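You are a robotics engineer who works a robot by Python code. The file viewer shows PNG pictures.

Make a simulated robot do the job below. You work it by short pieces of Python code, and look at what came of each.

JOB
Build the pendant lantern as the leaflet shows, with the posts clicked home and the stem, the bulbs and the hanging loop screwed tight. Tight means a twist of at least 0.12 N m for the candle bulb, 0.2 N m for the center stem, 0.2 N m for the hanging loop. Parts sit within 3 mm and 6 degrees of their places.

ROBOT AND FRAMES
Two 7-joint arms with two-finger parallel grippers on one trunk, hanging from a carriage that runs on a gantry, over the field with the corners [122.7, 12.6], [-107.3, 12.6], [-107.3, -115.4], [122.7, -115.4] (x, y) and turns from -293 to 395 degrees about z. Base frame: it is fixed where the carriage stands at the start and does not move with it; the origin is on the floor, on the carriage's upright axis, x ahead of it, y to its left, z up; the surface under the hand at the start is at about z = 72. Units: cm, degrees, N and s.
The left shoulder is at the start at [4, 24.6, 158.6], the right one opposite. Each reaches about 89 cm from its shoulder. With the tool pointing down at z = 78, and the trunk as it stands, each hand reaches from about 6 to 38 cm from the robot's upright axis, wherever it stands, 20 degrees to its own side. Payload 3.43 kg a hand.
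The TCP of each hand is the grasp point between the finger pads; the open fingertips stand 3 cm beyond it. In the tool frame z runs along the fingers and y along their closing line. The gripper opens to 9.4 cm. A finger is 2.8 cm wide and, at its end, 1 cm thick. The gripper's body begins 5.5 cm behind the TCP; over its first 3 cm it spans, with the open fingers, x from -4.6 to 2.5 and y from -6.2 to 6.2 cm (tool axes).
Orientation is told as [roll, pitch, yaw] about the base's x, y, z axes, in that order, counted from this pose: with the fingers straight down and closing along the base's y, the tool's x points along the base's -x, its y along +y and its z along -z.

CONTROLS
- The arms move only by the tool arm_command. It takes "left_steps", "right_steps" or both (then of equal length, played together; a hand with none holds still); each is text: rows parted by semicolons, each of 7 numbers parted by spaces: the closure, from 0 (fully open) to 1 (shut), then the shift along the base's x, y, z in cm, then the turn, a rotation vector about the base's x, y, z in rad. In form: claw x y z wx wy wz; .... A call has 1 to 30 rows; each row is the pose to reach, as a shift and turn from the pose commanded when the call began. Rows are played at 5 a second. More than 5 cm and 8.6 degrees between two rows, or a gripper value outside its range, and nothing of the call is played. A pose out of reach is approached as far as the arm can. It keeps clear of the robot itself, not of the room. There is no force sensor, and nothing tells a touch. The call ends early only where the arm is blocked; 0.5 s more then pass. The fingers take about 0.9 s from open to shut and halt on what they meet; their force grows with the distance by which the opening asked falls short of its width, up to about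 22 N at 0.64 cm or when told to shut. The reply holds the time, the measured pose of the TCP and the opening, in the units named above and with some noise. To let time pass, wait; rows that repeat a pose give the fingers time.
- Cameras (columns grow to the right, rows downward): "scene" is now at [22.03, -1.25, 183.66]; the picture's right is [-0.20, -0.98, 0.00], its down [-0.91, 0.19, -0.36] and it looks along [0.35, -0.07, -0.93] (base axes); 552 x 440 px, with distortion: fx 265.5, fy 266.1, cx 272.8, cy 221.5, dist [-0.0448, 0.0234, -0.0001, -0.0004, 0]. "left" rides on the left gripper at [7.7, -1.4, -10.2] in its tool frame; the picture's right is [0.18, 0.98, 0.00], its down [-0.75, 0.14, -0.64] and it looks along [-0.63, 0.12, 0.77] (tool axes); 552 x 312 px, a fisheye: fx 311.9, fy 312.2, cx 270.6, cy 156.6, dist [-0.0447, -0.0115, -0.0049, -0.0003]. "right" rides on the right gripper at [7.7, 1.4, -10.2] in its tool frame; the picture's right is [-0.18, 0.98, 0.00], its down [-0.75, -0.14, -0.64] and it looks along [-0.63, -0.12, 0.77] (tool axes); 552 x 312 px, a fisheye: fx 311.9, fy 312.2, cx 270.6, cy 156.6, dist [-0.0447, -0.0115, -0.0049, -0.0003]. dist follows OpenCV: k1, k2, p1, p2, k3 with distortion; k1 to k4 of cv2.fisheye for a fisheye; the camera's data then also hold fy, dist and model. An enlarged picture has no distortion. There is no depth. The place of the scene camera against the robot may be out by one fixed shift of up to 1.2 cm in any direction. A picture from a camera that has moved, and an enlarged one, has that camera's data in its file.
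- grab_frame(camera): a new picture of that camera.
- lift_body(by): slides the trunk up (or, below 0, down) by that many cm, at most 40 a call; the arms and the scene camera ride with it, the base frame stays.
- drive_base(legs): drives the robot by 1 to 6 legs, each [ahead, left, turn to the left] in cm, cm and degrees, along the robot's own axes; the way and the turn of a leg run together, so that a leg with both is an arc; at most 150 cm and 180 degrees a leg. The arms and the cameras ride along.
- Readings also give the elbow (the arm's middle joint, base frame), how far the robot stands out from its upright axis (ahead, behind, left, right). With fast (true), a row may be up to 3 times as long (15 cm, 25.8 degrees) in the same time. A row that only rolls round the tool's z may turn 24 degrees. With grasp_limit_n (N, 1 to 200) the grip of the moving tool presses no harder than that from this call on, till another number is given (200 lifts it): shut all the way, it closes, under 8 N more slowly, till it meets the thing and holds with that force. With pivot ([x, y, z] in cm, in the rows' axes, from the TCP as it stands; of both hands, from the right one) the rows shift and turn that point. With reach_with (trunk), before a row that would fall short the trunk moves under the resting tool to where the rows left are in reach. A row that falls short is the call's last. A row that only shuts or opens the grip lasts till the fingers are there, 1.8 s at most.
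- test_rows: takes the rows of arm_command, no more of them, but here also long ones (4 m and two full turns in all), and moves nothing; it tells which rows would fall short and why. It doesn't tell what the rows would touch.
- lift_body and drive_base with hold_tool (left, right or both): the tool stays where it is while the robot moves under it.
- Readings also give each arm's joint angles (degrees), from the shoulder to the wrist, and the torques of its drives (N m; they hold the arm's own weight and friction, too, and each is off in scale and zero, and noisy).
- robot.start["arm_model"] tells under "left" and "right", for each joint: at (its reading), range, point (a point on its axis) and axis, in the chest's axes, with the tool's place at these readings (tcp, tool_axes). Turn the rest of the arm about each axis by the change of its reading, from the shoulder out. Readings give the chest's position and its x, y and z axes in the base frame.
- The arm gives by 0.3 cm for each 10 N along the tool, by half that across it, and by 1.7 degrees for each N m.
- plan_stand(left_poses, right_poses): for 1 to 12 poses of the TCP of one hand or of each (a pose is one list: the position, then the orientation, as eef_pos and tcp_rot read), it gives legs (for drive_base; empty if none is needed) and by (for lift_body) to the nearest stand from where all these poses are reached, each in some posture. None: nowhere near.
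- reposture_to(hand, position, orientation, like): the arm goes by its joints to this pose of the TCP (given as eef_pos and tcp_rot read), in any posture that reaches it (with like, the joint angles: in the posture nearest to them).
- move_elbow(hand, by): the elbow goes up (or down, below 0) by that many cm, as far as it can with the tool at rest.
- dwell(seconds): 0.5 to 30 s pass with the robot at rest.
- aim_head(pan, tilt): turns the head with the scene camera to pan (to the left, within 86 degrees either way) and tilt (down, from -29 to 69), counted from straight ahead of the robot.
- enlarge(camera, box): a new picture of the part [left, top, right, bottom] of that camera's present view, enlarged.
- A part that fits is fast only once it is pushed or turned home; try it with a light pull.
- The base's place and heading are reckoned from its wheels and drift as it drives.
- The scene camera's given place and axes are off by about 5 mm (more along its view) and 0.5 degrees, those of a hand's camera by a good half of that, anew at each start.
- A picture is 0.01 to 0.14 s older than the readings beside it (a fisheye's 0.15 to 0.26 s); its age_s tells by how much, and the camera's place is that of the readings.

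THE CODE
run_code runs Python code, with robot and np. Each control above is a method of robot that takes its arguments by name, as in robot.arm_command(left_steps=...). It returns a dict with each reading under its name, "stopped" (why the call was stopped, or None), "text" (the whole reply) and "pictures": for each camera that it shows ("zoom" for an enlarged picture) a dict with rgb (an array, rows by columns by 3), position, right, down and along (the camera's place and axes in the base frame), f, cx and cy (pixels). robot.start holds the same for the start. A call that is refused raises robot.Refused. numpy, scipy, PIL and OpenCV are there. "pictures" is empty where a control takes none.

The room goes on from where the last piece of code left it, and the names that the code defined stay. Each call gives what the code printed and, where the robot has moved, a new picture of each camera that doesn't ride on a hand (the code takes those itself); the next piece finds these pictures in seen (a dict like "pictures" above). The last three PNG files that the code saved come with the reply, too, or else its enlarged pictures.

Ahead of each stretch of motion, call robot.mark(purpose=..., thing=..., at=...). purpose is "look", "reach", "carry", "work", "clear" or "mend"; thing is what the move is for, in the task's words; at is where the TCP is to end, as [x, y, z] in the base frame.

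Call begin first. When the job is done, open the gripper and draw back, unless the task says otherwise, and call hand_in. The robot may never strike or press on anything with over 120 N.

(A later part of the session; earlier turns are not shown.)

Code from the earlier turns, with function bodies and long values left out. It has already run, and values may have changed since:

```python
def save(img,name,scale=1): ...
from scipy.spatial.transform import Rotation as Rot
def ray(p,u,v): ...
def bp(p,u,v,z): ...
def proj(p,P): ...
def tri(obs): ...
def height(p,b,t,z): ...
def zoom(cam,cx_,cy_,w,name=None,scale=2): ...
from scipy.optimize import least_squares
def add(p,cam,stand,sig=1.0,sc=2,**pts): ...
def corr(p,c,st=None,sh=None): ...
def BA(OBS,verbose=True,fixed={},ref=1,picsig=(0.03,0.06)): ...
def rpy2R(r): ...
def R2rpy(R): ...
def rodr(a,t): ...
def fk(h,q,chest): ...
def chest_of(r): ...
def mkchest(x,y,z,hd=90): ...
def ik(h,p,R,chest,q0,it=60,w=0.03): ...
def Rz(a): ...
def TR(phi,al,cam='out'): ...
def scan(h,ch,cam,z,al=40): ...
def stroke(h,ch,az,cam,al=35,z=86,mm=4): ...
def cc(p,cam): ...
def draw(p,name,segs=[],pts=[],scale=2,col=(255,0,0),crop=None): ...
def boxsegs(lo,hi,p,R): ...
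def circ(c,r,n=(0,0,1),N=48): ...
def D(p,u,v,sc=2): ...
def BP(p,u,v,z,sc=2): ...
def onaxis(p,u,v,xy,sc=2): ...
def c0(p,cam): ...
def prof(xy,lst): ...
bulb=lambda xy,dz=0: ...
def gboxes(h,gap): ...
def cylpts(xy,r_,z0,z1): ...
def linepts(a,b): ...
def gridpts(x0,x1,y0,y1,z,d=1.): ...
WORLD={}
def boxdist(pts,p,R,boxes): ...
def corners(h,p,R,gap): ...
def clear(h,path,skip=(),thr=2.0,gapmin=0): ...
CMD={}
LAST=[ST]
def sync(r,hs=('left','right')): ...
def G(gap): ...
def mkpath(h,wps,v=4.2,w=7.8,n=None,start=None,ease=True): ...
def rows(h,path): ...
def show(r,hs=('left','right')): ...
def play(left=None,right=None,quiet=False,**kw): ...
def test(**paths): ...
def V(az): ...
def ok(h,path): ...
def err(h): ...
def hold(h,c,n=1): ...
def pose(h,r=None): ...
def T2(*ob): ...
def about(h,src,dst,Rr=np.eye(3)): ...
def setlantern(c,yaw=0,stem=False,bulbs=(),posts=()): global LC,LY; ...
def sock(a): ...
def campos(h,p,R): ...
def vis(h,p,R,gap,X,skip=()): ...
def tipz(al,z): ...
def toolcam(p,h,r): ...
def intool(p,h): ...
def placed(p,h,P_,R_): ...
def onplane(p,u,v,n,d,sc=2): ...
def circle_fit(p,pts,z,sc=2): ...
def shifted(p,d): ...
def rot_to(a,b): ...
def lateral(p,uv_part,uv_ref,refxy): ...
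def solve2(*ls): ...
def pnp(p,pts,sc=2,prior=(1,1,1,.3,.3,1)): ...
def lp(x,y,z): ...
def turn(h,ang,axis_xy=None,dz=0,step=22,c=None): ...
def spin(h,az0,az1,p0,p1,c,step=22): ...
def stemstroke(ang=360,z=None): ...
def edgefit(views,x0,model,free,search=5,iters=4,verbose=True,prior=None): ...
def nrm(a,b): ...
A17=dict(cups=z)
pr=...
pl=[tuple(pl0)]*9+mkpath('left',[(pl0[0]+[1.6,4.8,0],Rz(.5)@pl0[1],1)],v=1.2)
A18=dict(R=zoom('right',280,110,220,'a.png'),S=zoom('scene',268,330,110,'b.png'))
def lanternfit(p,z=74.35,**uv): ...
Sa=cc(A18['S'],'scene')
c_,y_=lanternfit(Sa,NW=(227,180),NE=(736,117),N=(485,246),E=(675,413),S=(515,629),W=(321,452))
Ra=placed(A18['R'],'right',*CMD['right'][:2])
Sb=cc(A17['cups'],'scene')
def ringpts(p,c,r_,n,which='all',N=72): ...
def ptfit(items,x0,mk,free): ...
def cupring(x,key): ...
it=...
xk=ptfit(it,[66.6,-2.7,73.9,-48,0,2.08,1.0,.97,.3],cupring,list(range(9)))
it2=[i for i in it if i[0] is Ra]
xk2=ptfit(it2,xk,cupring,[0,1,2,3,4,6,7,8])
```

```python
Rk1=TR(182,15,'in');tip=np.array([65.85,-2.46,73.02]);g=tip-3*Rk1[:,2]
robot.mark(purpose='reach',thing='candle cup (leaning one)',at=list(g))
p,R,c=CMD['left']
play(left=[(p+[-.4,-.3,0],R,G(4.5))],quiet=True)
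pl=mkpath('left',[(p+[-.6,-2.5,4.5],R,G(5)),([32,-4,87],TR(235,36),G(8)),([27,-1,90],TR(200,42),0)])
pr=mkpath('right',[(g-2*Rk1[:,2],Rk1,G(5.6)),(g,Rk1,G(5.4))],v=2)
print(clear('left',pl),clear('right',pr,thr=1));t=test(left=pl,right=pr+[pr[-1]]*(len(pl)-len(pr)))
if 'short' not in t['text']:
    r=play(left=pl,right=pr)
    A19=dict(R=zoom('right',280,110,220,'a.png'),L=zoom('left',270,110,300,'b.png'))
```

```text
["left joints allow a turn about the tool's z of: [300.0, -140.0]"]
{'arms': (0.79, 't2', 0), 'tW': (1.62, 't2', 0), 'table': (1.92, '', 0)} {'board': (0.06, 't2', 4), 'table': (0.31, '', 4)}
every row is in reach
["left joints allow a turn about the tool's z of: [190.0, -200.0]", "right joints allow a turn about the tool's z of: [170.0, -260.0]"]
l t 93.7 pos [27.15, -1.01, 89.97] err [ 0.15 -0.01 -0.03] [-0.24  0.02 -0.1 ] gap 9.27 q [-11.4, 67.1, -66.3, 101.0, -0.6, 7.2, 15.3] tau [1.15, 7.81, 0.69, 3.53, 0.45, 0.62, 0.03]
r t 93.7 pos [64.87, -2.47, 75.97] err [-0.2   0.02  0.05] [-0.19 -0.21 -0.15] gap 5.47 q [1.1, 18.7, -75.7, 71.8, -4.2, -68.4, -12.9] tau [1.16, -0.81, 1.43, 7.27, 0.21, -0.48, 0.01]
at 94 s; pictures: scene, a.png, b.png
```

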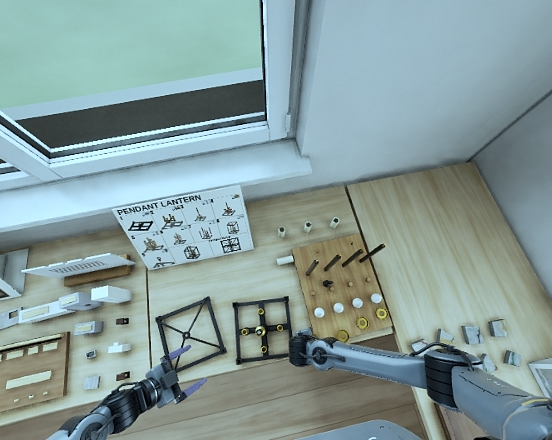

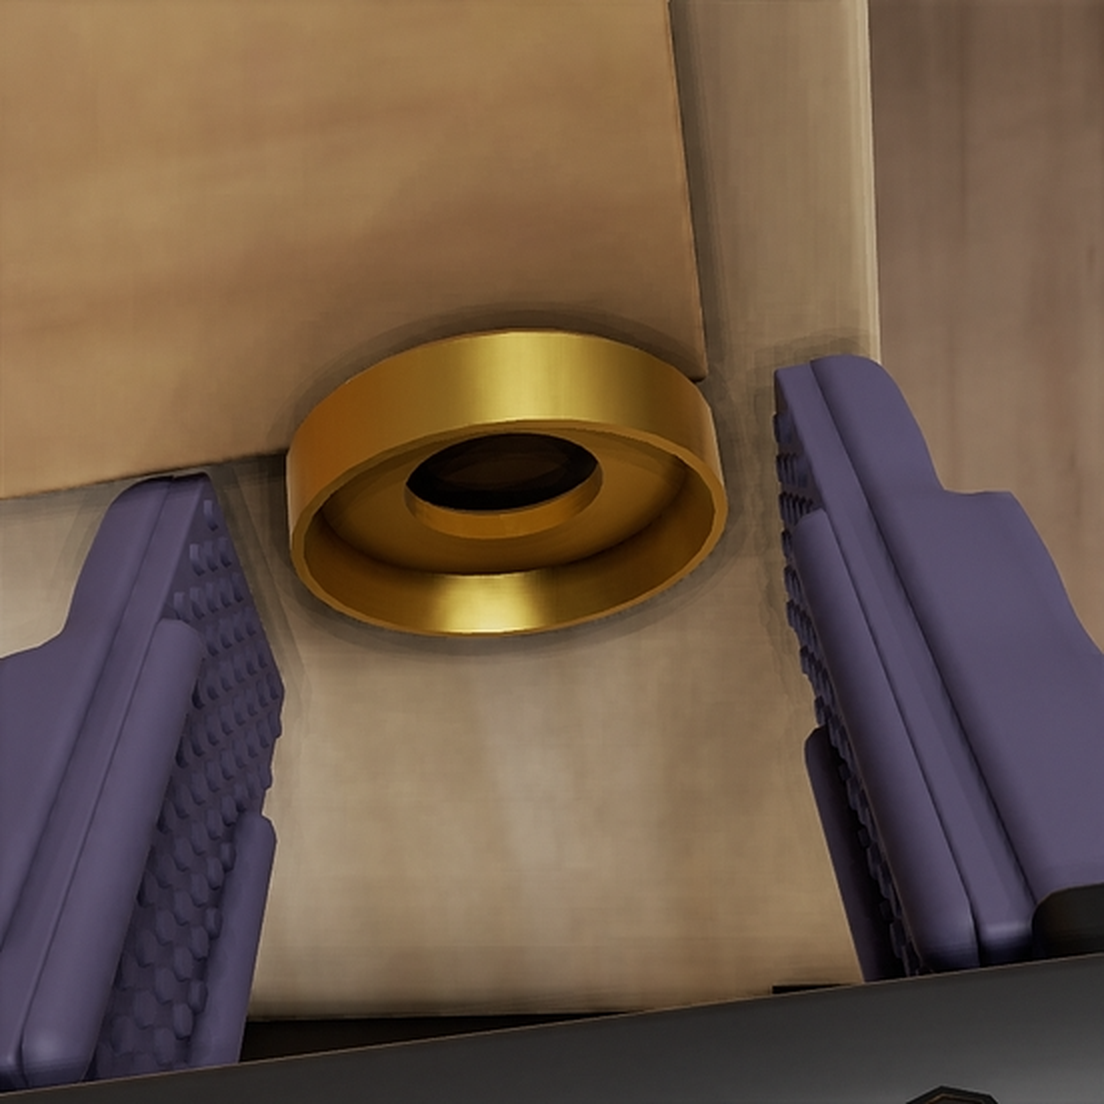

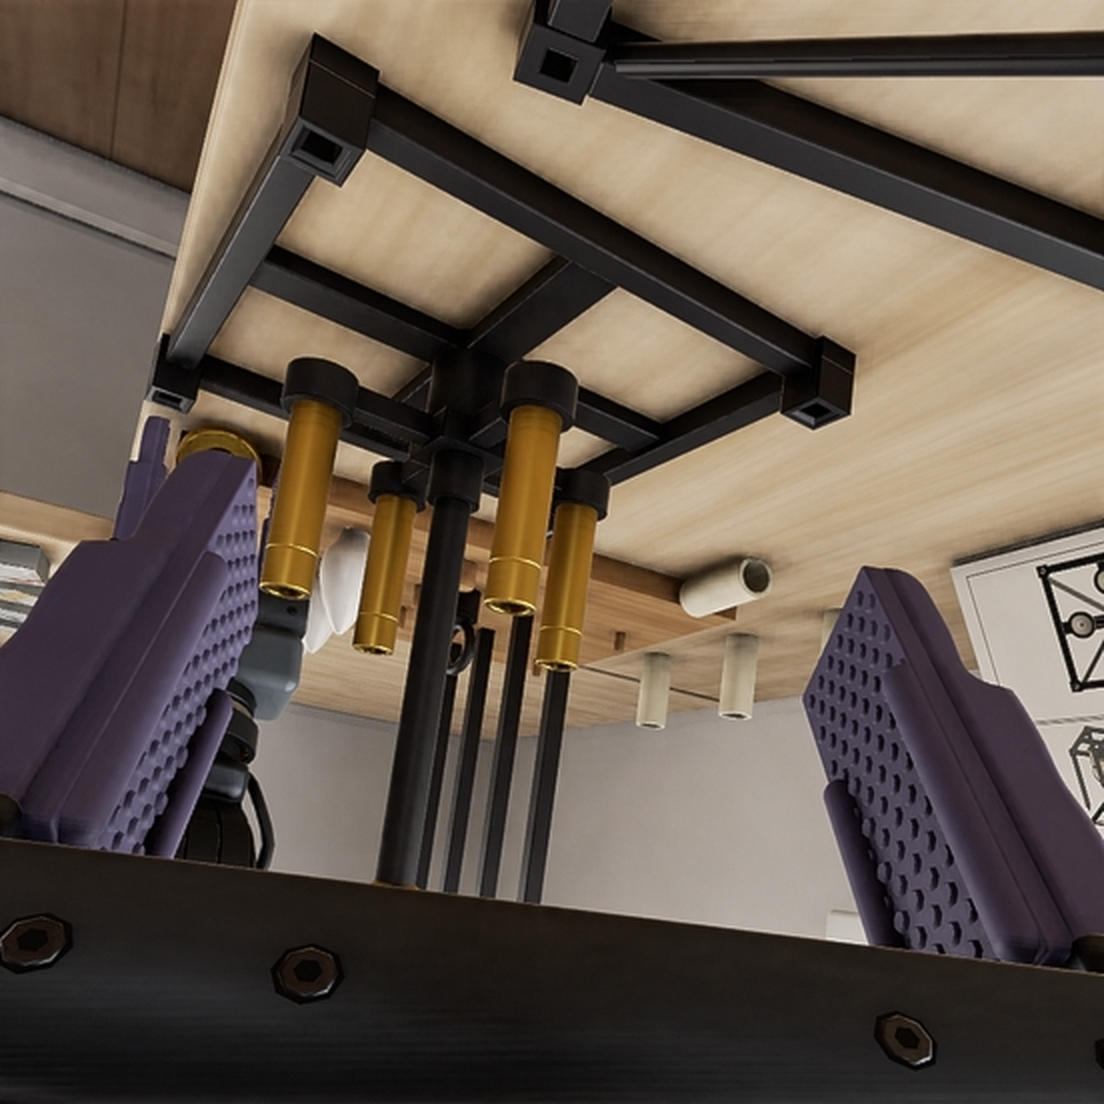

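```python
Rb=placed(A19['R'],'right',*CMD['right'][:2])
it3=[(Rb,'rim',[(291,548),(320,600),(400,630),(480,637),(600,617),(690,567),(727,510),(690,452),(620,426),(540,419),(420,440),(330,485)]),
     (Rb,'base',[(300,425),(350,381),(420,347),(530,327),(620,340),(690,380)]),(Rb,'hole',[(407,492),(450,449),(530,434),(590,450),(602,472),(570,517),(490,539),(430,526)]),(Rb,'hole0',[(430,504),(490,510),(560,500)])]
xk=ptfit(it2+it3,xk2,cupring,list(range(9)))
p,R,c=CMD['right'];print('in tool',R.T@(xk[:3]-p),R.T@(xk[:3]+nrm(*xk[3:5])*xk[6]-p))
x3=ptfit(it3,xk,cupring,[0,1,2,3,4]);print('in tool',R.T@(x3[:3]-p))
```

```text
[66.87, -2.58, 74.11, -47.21, -2.45, 1.99, 0.83, 0.92, 0.27] [ 4.   3.9  0.8  0.5 -1.  -1.7 -2.6 -2.  -1.7  0.4  1.9  2.2  3.9  3.3  2.1  0.  -2.4 -3.6  2.8  2.2  0.8 -2.7 -3.4 -0.5  0.7  1.6  2.3  0.2 -0.7 -3.2 -1.8
 -1.2  0.2  1.1  0.3  2.2  1.1  0.6  0.6 -0.8 -1.8 -2.9 -2.7 -0.8  1.4  1.   0.9 -4.3 -1.8  0.   2.7  2.4  0.8  0.3 -2.1 -1.3 -2.1  2.4]
in tool [1.27 0.15 2.21] [0.82 0.15 1.51]
[66.85, -2.62, 74.01, -46.99, -2.36, 1.99, 0.83, 0.92, 0.27] [ 0.6  0.7 -0.2  0.5  0.6 -1.   0.  -0.6 -0.4  0.2 -0.2  0.1  0.2 -0.8  0.2  1.5  0.3 -0.9 -1.1 -0.8 -0.4  0.8 -0.2 -0.4  0.4 -0.5  0.  -2.1  1.2]
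in tool [1.22 0.2  2.3 ]
at 94 s; pictures: none, as the robot has not moved
```

```python
p,R,c=CMD['right'];p=p+R@np.array([0,.18,0])
r=play(right=[(p,R,c),(p,R,1)])
A20=dict(R=zoom('right',280,110,160,'a.png'))
```

```text
["right joints allow a turn about the tool's z of: [170.0, -260.0]"]
r t 94.7 pos [64.77, -2.76, 75.89] err [-0.31 -0.09 -0.03] [-0.19 -0.11  0.25] gap 3.8 q [1.1, 18.8, -76.2, 72.0, -4.0, -68.4, -13.0] tau [1.25, -0.89, 1.79, 7.32, 0.04, -0.44, -0.07]
at 95 s; pictures: scene, a.png
```

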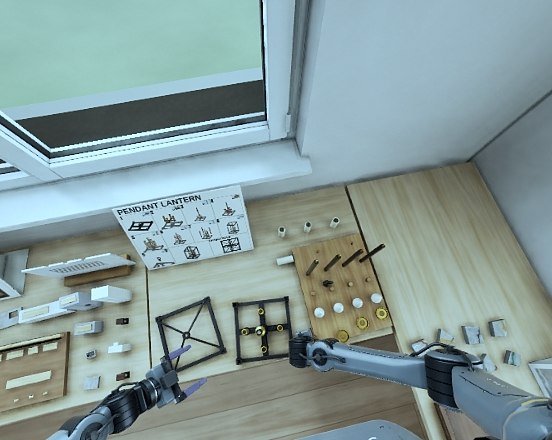

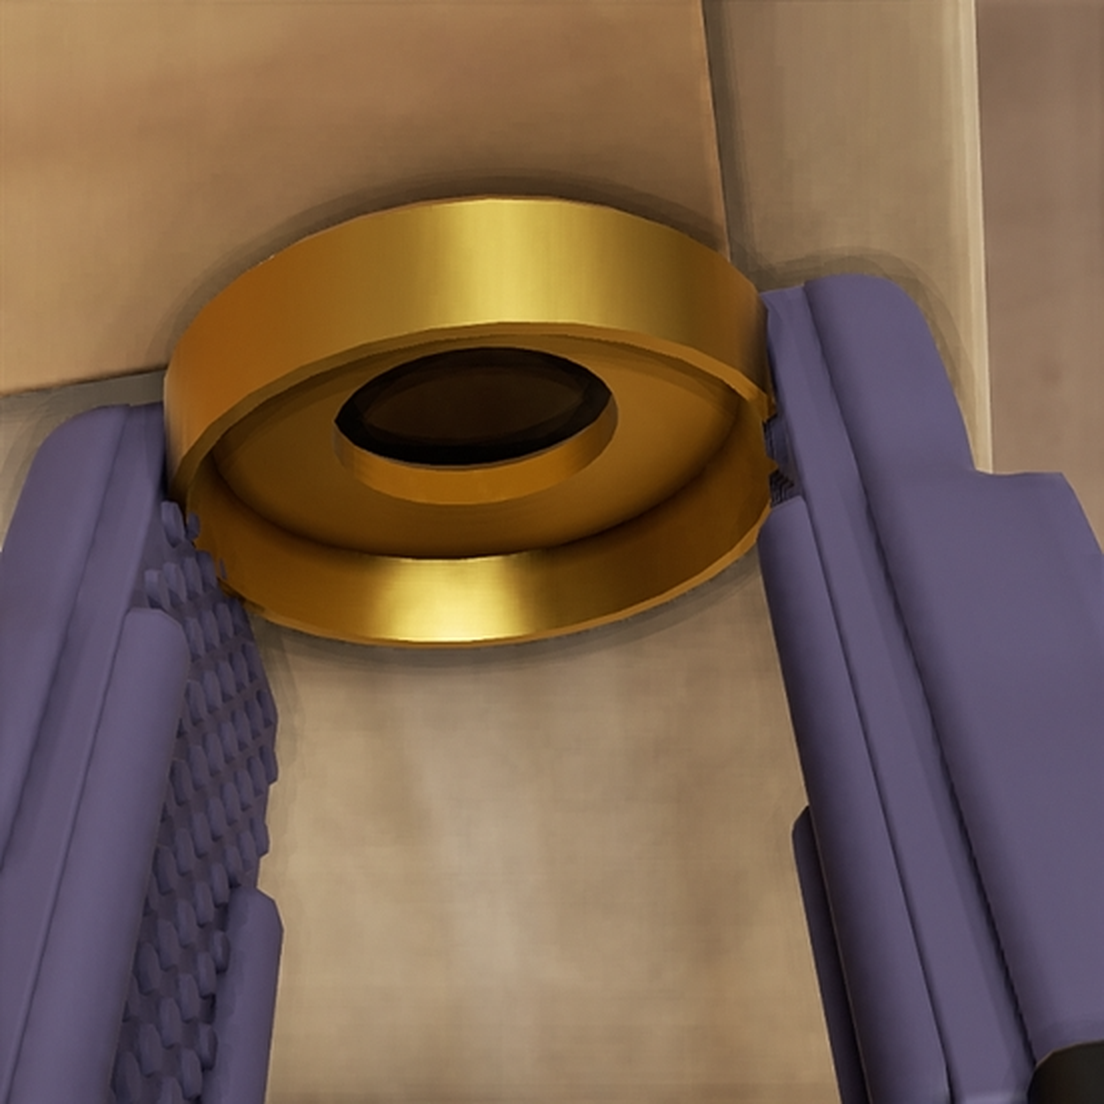

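```python
Rt=intool(A20['R'],'right')
def cupring_t(x,key):
    n=Rot.from_rotvec(np.radians([x[4],x[3],0])).apply([0,0,-1.]);c=x[:3]
    return {'rim':(c+n*x[6],x[5],n),'base':(c,x[5],n),'hole':(c+n*x[8],x[7],n),'hole0':(c,x[7],n)}[key]
it4=[(Rt,'rim',[(200,440),(280,378),(400,333),(500,322),(620,334),(720,370),(300,627),(380,643),(450,646),(560,633),(680,592)]),(Rt,'base',[(200,310),(280,252),(400,206),(490,196),(600,207),(700,245)]),
     (Rt,'hole',[(335,430),(400,368),(490,347),(580,363),(618,412),(570,478),(450,503),(380,491)]),(Rt,'hole0',[(380,454),(460,465),(560,447)])]
xt=ptfit(it4,[1.2,0,2.3,32,0,2.0,.83,.92,.27],cupring_t,[0,1,2,3,4]);print(cupring_t(xt,'base'))
xt2=ptfit(it4,xt,cupring_t,[0,1,2,3,4,6,7,8])
A20['S']=zoom('scene',262,328,84,'b.png')
```

```text
[1.24, 0.12, 2.44, 30.84, -1.3, 2.0, 0.83, 0.92, 0.27] [-1.8 -0.9  1.2  0.7 -1.4 -2.6  0.5  0.7  0.7  0.1 -0.7  0.2 -0.9  1.4  1.3 -0.  -1.3  0.6 -0.2  1.4  2.3  0.7  0.4  0.   1.3 -0.4 -2.1  0.4]
(array([1.24, 0.12, 2.44]), np.float64(2.0), array([-0.51, -0.02, -0.86]))
[1.13, 0.1, 2.7, 30.09, -1.28, 2.0, 0.88, 0.94, 0.3] [ 0.  -0.3  1.3  0.8 -0.7 -0.8  0.8  0.5  0.3 -0.3 -0.4  1.1 -1.3  0.3  0.2 -0.5 -0.5 -0.2 -1.5  0.1  1.4  0.5 -0.1 -0.7  0.7 -0.  -1.8  0.8]
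at 95 s; pictures: b.png
```

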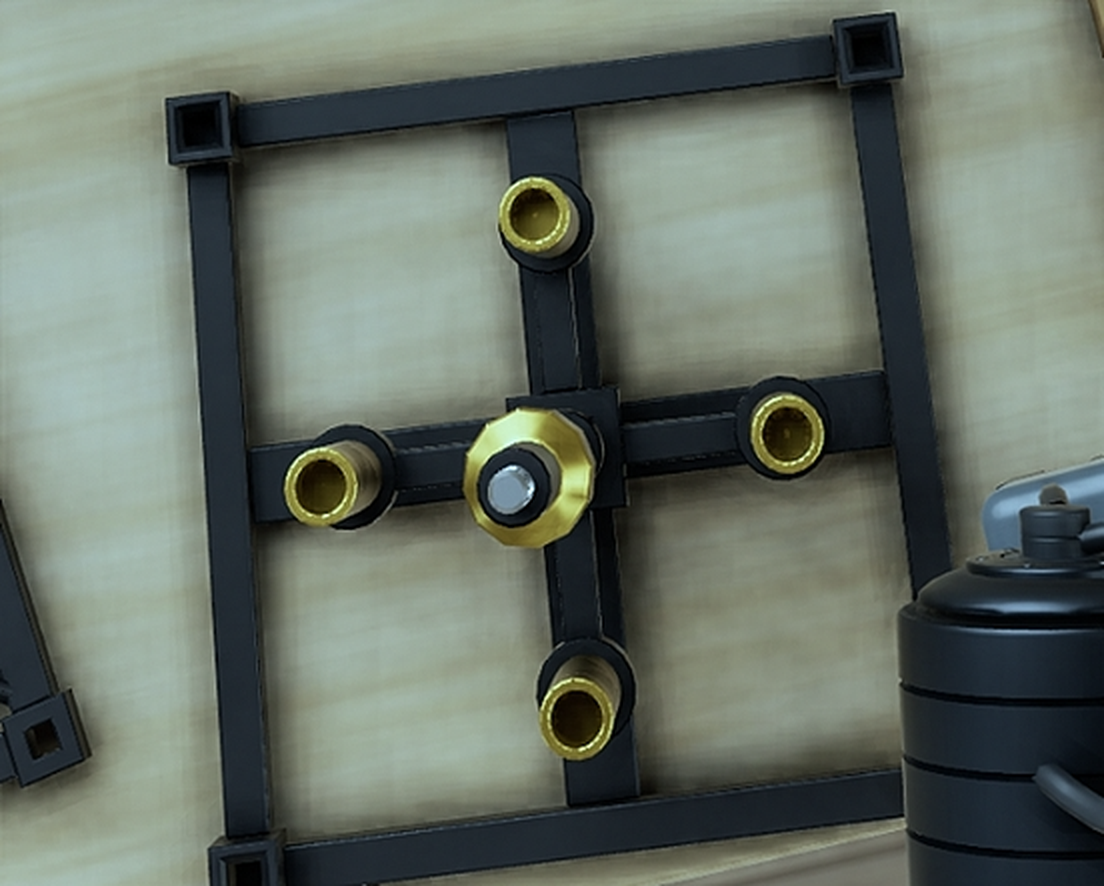

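```python
Sa=cc(A20['S'],'scene');c_,y_=lanternfit(Sa,NW=(200,125),NE=(868,47),N=(535,214),E=(787,433),S=(577,718),W=(321,486));setlantern(c_,y_,stem=True)
def carrypose(ct,nt,target,phi):
    al=np.degrees(np.arctan2(-nt[0],-nt[2]));R=TR(phi,al);R=rot_to(R@nt,[0,0,1])@R
    return np.array(target)-R@np.array(ct),R
def heldclear(path,ct,nt,r_,h0,h1,skip=()):
    best=(99,)
    for i,(p,R,c) in enumerate(path):
        o=p+R@ct;n=R@nt
        for k,W_ in WORLD.items():
            if k in skip:continue
            d=W_-o;a=d@n;rr=np.linalg.norm(d-a[:,None]*n,axis=1);e=np.hypot(np.maximum(0,rr-r_),np.maximum(0,np.maximum(a-h1,h0-a))).min()
            if e<best[0]:best=(round(float(e),2),k,i)
    return best
ct=np.array([1.19,.05,2.55]);nt=cupring_t(np.array([0,0,0,30.5,-1.3,2,0,0,0]),'base')[2]
OFF=np.array([.25,.0,0])
hp,hR=carrypose(ct,nt,np.r_[sock(0),84.5]+OFF,-15)
p,R,c=CMD['right']
pr=mkpath('right',[(p+[-.5,0,2.5],R,1),([62.5,0,85],TR(-8,10),1),(hp,hR,1)],v=3.5)
print(hp,clear('right',pr,gapmin=3.8),heldclear(pr[1:],ct,nt,2,0,.9),ok('right',pr))
robot.mark(purpose='carry',thing='candle cup',at=list(hp-[0,0,7.5]))
r=play(right=pr)
def look(cam,X,w,name=None,r_=None):
    g=robot.grab_frame(camera=cam)['pictures'][cam];u,v=proj(cc(g,cam),X);return zoom(cam,u,v,w,name)
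X=np.r_[sock(0),84]
A21=dict(R=look('right',X,130,'a.png'),L=look('left',X,60,'b.png'),S=look('scene',X,50,'c.png'))
```

```text
centre [49.71  4.62] yaw -5.57 res [[-0.01, 0.04], [-0.04, 0.06], [0.06, -0.03], [-0.0, -0.05], [-0.01, -0.04], [0.01, 0.01]]
[55.99  3.97 87.3 ] {'board': (1.07, 't1', 0), 'tE': (1.0, 't1', 7)} (0.59, 'tE', 5) every row is in reach
["right joints allow a turn about the tool's z of: [120.0, -230.0]"]
r t 96.8 pos [55.74, 4.03, 87.38] err [-0.25  0.06  0.08] [ 0.11 -0.13  0.29] gap 3.8 q [-14.3, 25.4, -46.7, 96.8, -20.4, -37.3, -6.1] tau [0.45, 0.56, 1.68, 9.62, -0.04, 0.59, 0.02]
at 97 s; pictures: scene, a.png, b.png, c.png
```

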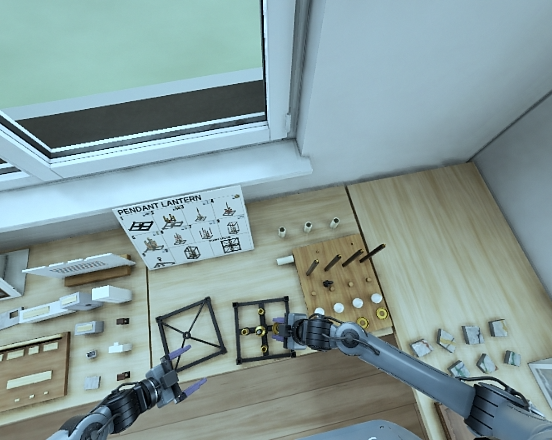

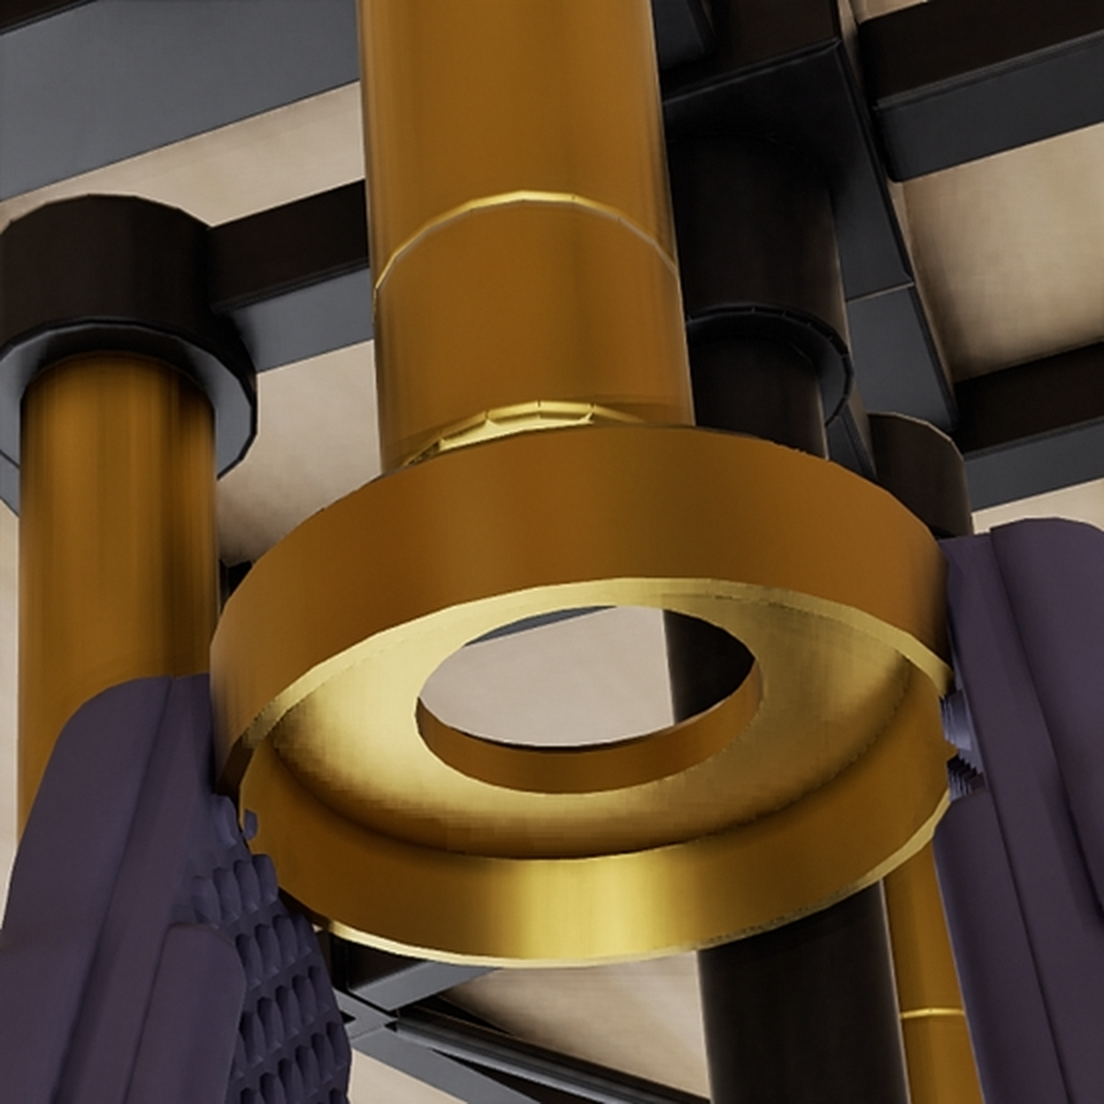

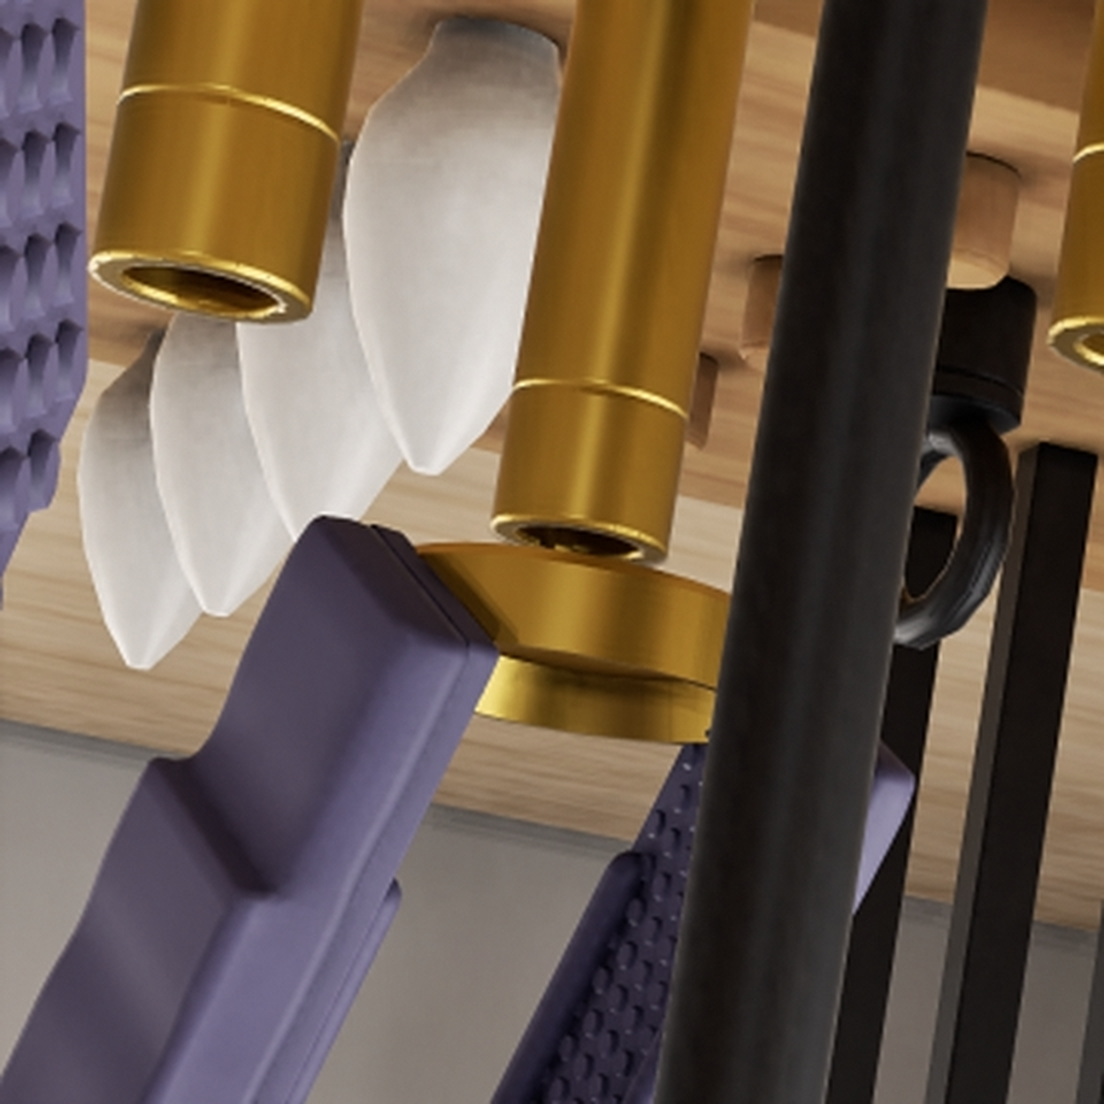

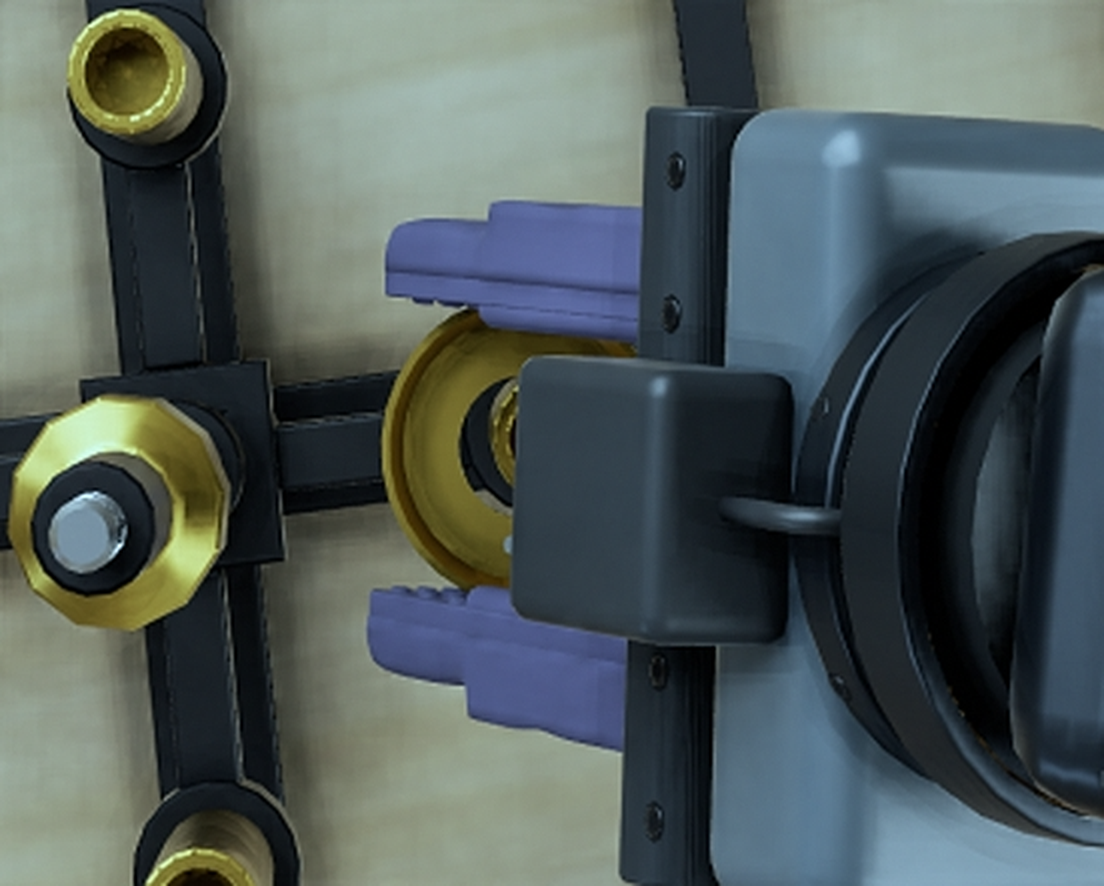

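```python
def cylfit(p,Lp,Rp,r_,sc=2):
    """upright cylinder of radius r_ from points on its two silhouette edges -> xy"""
    az=lambda uv:np.arctan2(*D(p,*uv,sc)[1::-1]);a0=az(Lp[0]);w=lambda a:(a-a0+np.pi)%(2*np.pi)-np.pi
    aL=[w(az(x)) for x in Lp];aR=[w(az(x)) for x in Rp];a=a0+(np.mean(aL)+np.mean(aR))/2;d=r_/np.sin(abs(np.mean(aL)-np.mean(aR))/2)
    return p['position'][:2]+d*np.array([np.cos(a),np.sin(a)]),d,np.degrees(np.ptp(aL)).round(2),np.degrees(np.ptp(aR)).round(2)
Ra=placed(A21['R'],'right',*CMD['right'][:2]);La=cc(A21['L'],'left');Sa=cc(A21['S'],'scene')
tb=cylfit(Ra,[(372,260),(381,450)],[(676,240),(694,420)],.9);print('tube',tb,onaxis(Ra,540,402,tb[0]+.9*(Ra['position'][:2]-tb[0])/tb[1]))
it5=[(Ra,'rim',[(250,725),(330,660),(450,605),(600,578),(720,578),(850,610),(930,657),(400,948),(520,966),(640,960),(800,922),(900,866)]),(Ra,'base',[(240,585),(330,507),(450,452),(600,425),(700,427),(820,457),(900,500)]),
 (Ra,'hole',[(417,712),(470,642),(560,610),(640,606),(720,627),(763,680),(720,750),(640,782),(560,793),(470,778)]),(Ra,'hole0',[(470,733),(560,746),(660,730)])]
x5=ptfit(it5,[*(hp+hR@ct),0,0,2.0,.86,.93,.28],cupring,[0,1,2,3,4]);x6=ptfit(it5,x5,cupring,[0,1,2,3,4,6,7,8])
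print('tube by left',cylfit(La,[(513,385),(493,520)],[(688,415),(668,555)],.9),sock(0),onaxis(La,580,538,sock(0)))
print('scene tube',BP(Sa,554,432,83.6),'cup',BP(Sa,533,450,85.3))
draw(Sa,'c.png',[circ(np.r_[sock(0),83.6],.9),circ(np.r_[sock(90),83.6],.9),circ(np.r_[sock(0)+[-.27,-.28],85.3],2),circ(np.r_[sock(0)+[-.27,-.28],84.7],.93)]);
```

```text
tube (array([55.7 ,  4.19]), np.float64(11.684721114322128), np.float64(0.05), np.float64(0.05)) [56.52  3.82 83.38]
[55.76, 3.99, 84.49, -0.64, -0.42, 2.0, 0.86, 0.93, 0.28] [ 0.8 -0.5  1.1  1.   1.4 -0.2 -0.7 -0.9  0.4  0.5  1.8  1.2  0.  -2.6 -1.6 -0.8 -0.3 -0.9  0.7  1.5  0.3  0.2  0.4  0.8  0.8 -0.1 -1.1  0.2  2.   0.3 -2.2
 -2.3]
[55.77, 3.98, 84.5, -0.69, -0.39, 2.0, 0.86, 0.93, 0.28] [ 0.7 -0.6  1.1  1.   1.4 -0.2 -0.8 -0.7  0.5  0.6  1.9  1.2  0.  -2.4 -1.4 -0.5 -0.1 -0.7  0.7  1.2  0.  -0.1  0.1  0.5  0.4 -0.2 -1.1  0.2  1.9  0.  -2.5
 -2.6]
tube by left (array([56.35,  4.4 ]), np.float64(42.404076766962476), np.float64(0.03), np.float64(0.03)) [55.48  4.05] [55.45  4.16 83.78]
scene tube [55.6   4.11 83.6 ] cup [55.22  3.98 85.3 ]
at 97 s; pictures: c.png
```

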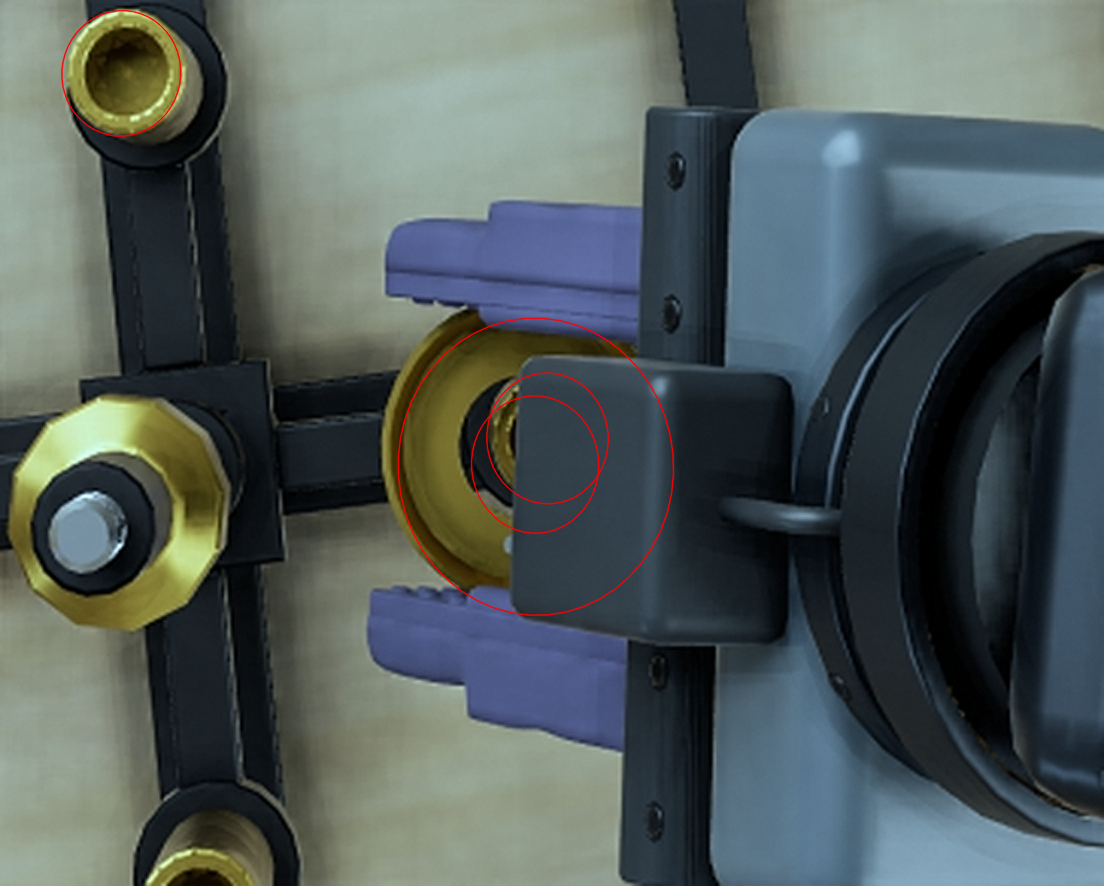

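```python
RC,RT=2.025,.88
p,R,c=CMD['right'];d=np.array([.31,.05,0])
r=play(right=[(p+d+[0,0,-.3],R,1),(p+d+[0,0,-.65],R,1)])
A22=dict(R=look('right',X,130,'a.png'),L=look('left',X,60,'b.png'),S=look('scene',X,50,'c.png'))
```

```text
["right joints allow a turn about the tool's z of: [120.0, -230.0]"]
r t 97.5 pos [56.07, 3.91, 86.69] err [-0.23 -0.11  0.04] [ 0.11 -0.13  0.29] gap 3.8 q [-14.3, 25.5, -46.7, 95.6, -20.2, -36.0, -6.4] tau [0.71, 0.39, 1.13, 9.18, 0.01, 0.45, -0.1]
at 98 s; pictures: scene, a.png, b.png, c.png
```

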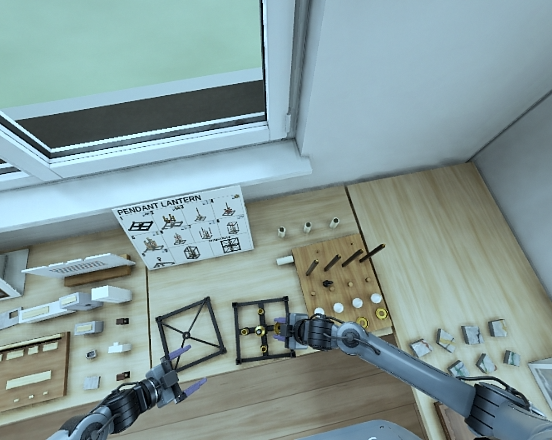

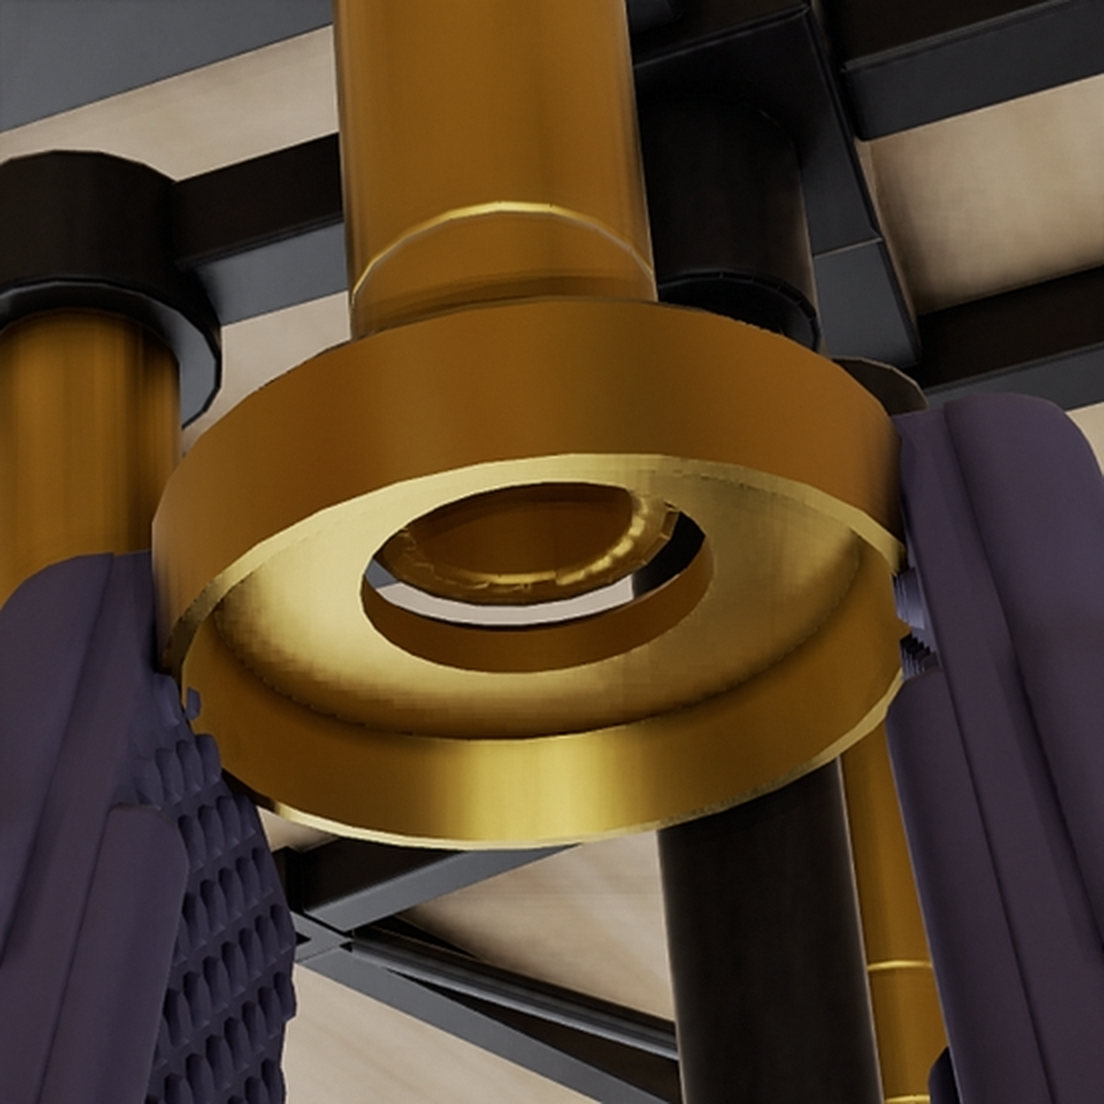

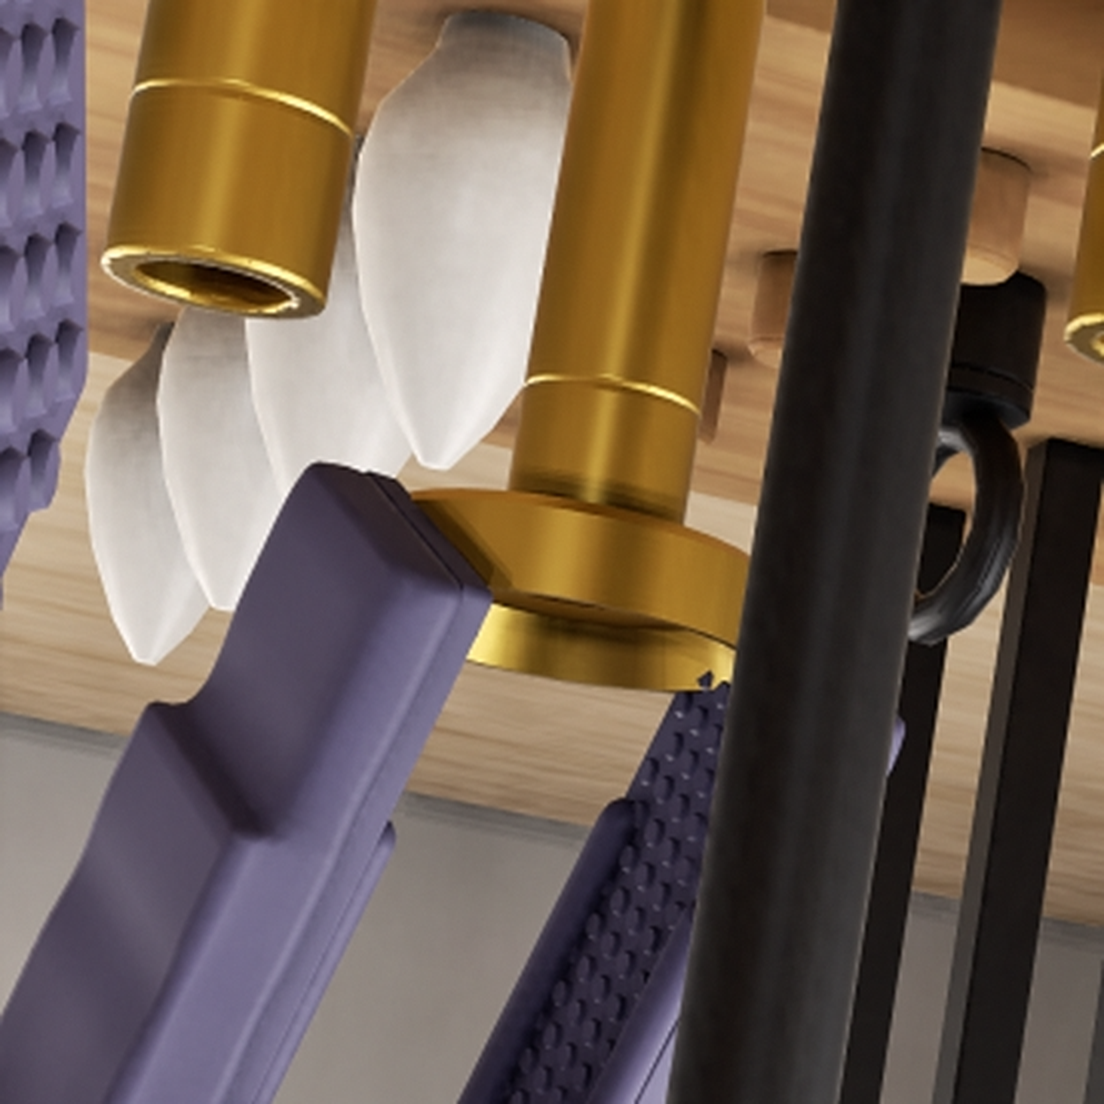

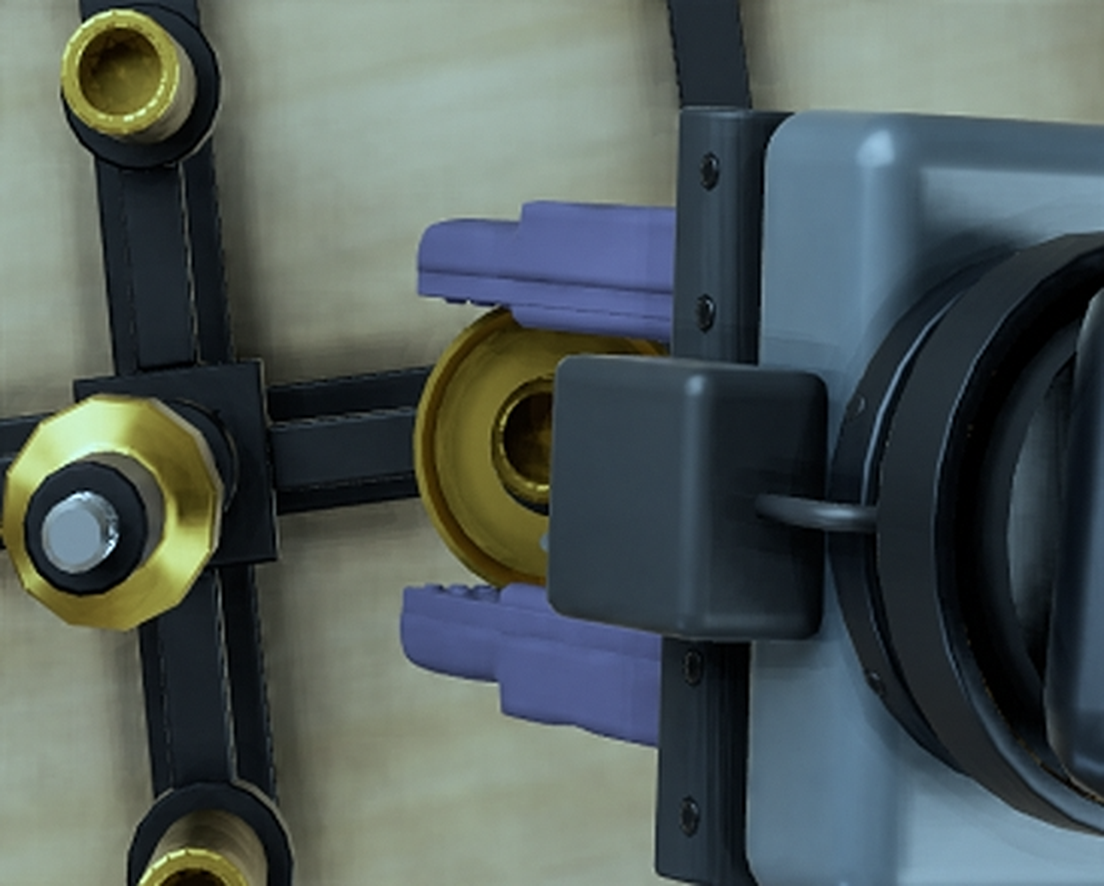

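```python
Rb=placed(A22['R'],'right',*CMD['right'][:2])
tb1=cylfit(Ra,[(372,260),(381,450)],[(676,240),(694,420)],RT);tb2=cylfit(Rb,[(335,30),(351,330)],[(627,20),(658,295)],RT);print(tb1,tb2)
x5=ptfit(it5,[*(hp+hR@ct),0,0,RC,.87,.94,.28],cupring,[0,1,2,3,4]);ct=hR.T@(x5[:3]-hp);print(ct)
p,R,c=CMD['right'];cp=p+R@ct;print('cup',cp,'tube',tb2[0],onaxis(Rb,520,605,tb2[0]-RT*(Rb['position'][:2]-tb2[0])/tb2[1]))
```

```text
(array([55.94,  4.09]), np.float64(11.42506064511497), np.float64(0.05), np.float64(0.05)) (array([55.81,  4.2 ]), np.float64(11.853323598070135), np.float64(0.06), np.float64(0.01))
[55.63, 4.04, 84.4, -0.64, -0.43, 2.02, 0.87, 0.94, 0.28] [ 0.8 -0.5  1.2  1.   1.4 -0.2 -0.7 -1.   0.2  0.3  1.7  1.1  0.  -2.5 -1.5 -0.7 -0.2 -0.8  0.7  1.6  0.3  0.1  0.3  0.7  0.9  0.1 -0.9  0.4  2.1  0.3 -2.3
 -2.3]
[1.15 0.09 2.68]
cup [55.94  4.09 83.75] tube [55.81  4.2 ] [55.02  4.58 83.53]
at 98 s; pictures: none, as the robot has not moved
```

```python
p,R,c=CMD['right'];d=np.array([-.11,.09,0])
r=play(right=[(p+d+[0,0,-.05],R,1),(p+d+[0,0,-.3],R,1),(p+d+[0,0,-.7],R,1)])
A23=dict(R=look('right',X,130,'a.png'))
```

```text
["right joints allow a turn about the tool's z of: [120.0, -230.0]"]
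r t 98.4 pos [55.99, 3.97, 86.0] err [-0.2  -0.14  0.05] [ 0.03 -0.11  0.24] gap 3.8 q [-13.9, 24.9, -47.0, 93.9, -19.8, -35.1, -7.0] tau [0.98, 0.39, 1.69, 9.18, 0.02, 0.52, -0.02]
at 98 s; pictures: scene, a.png
```

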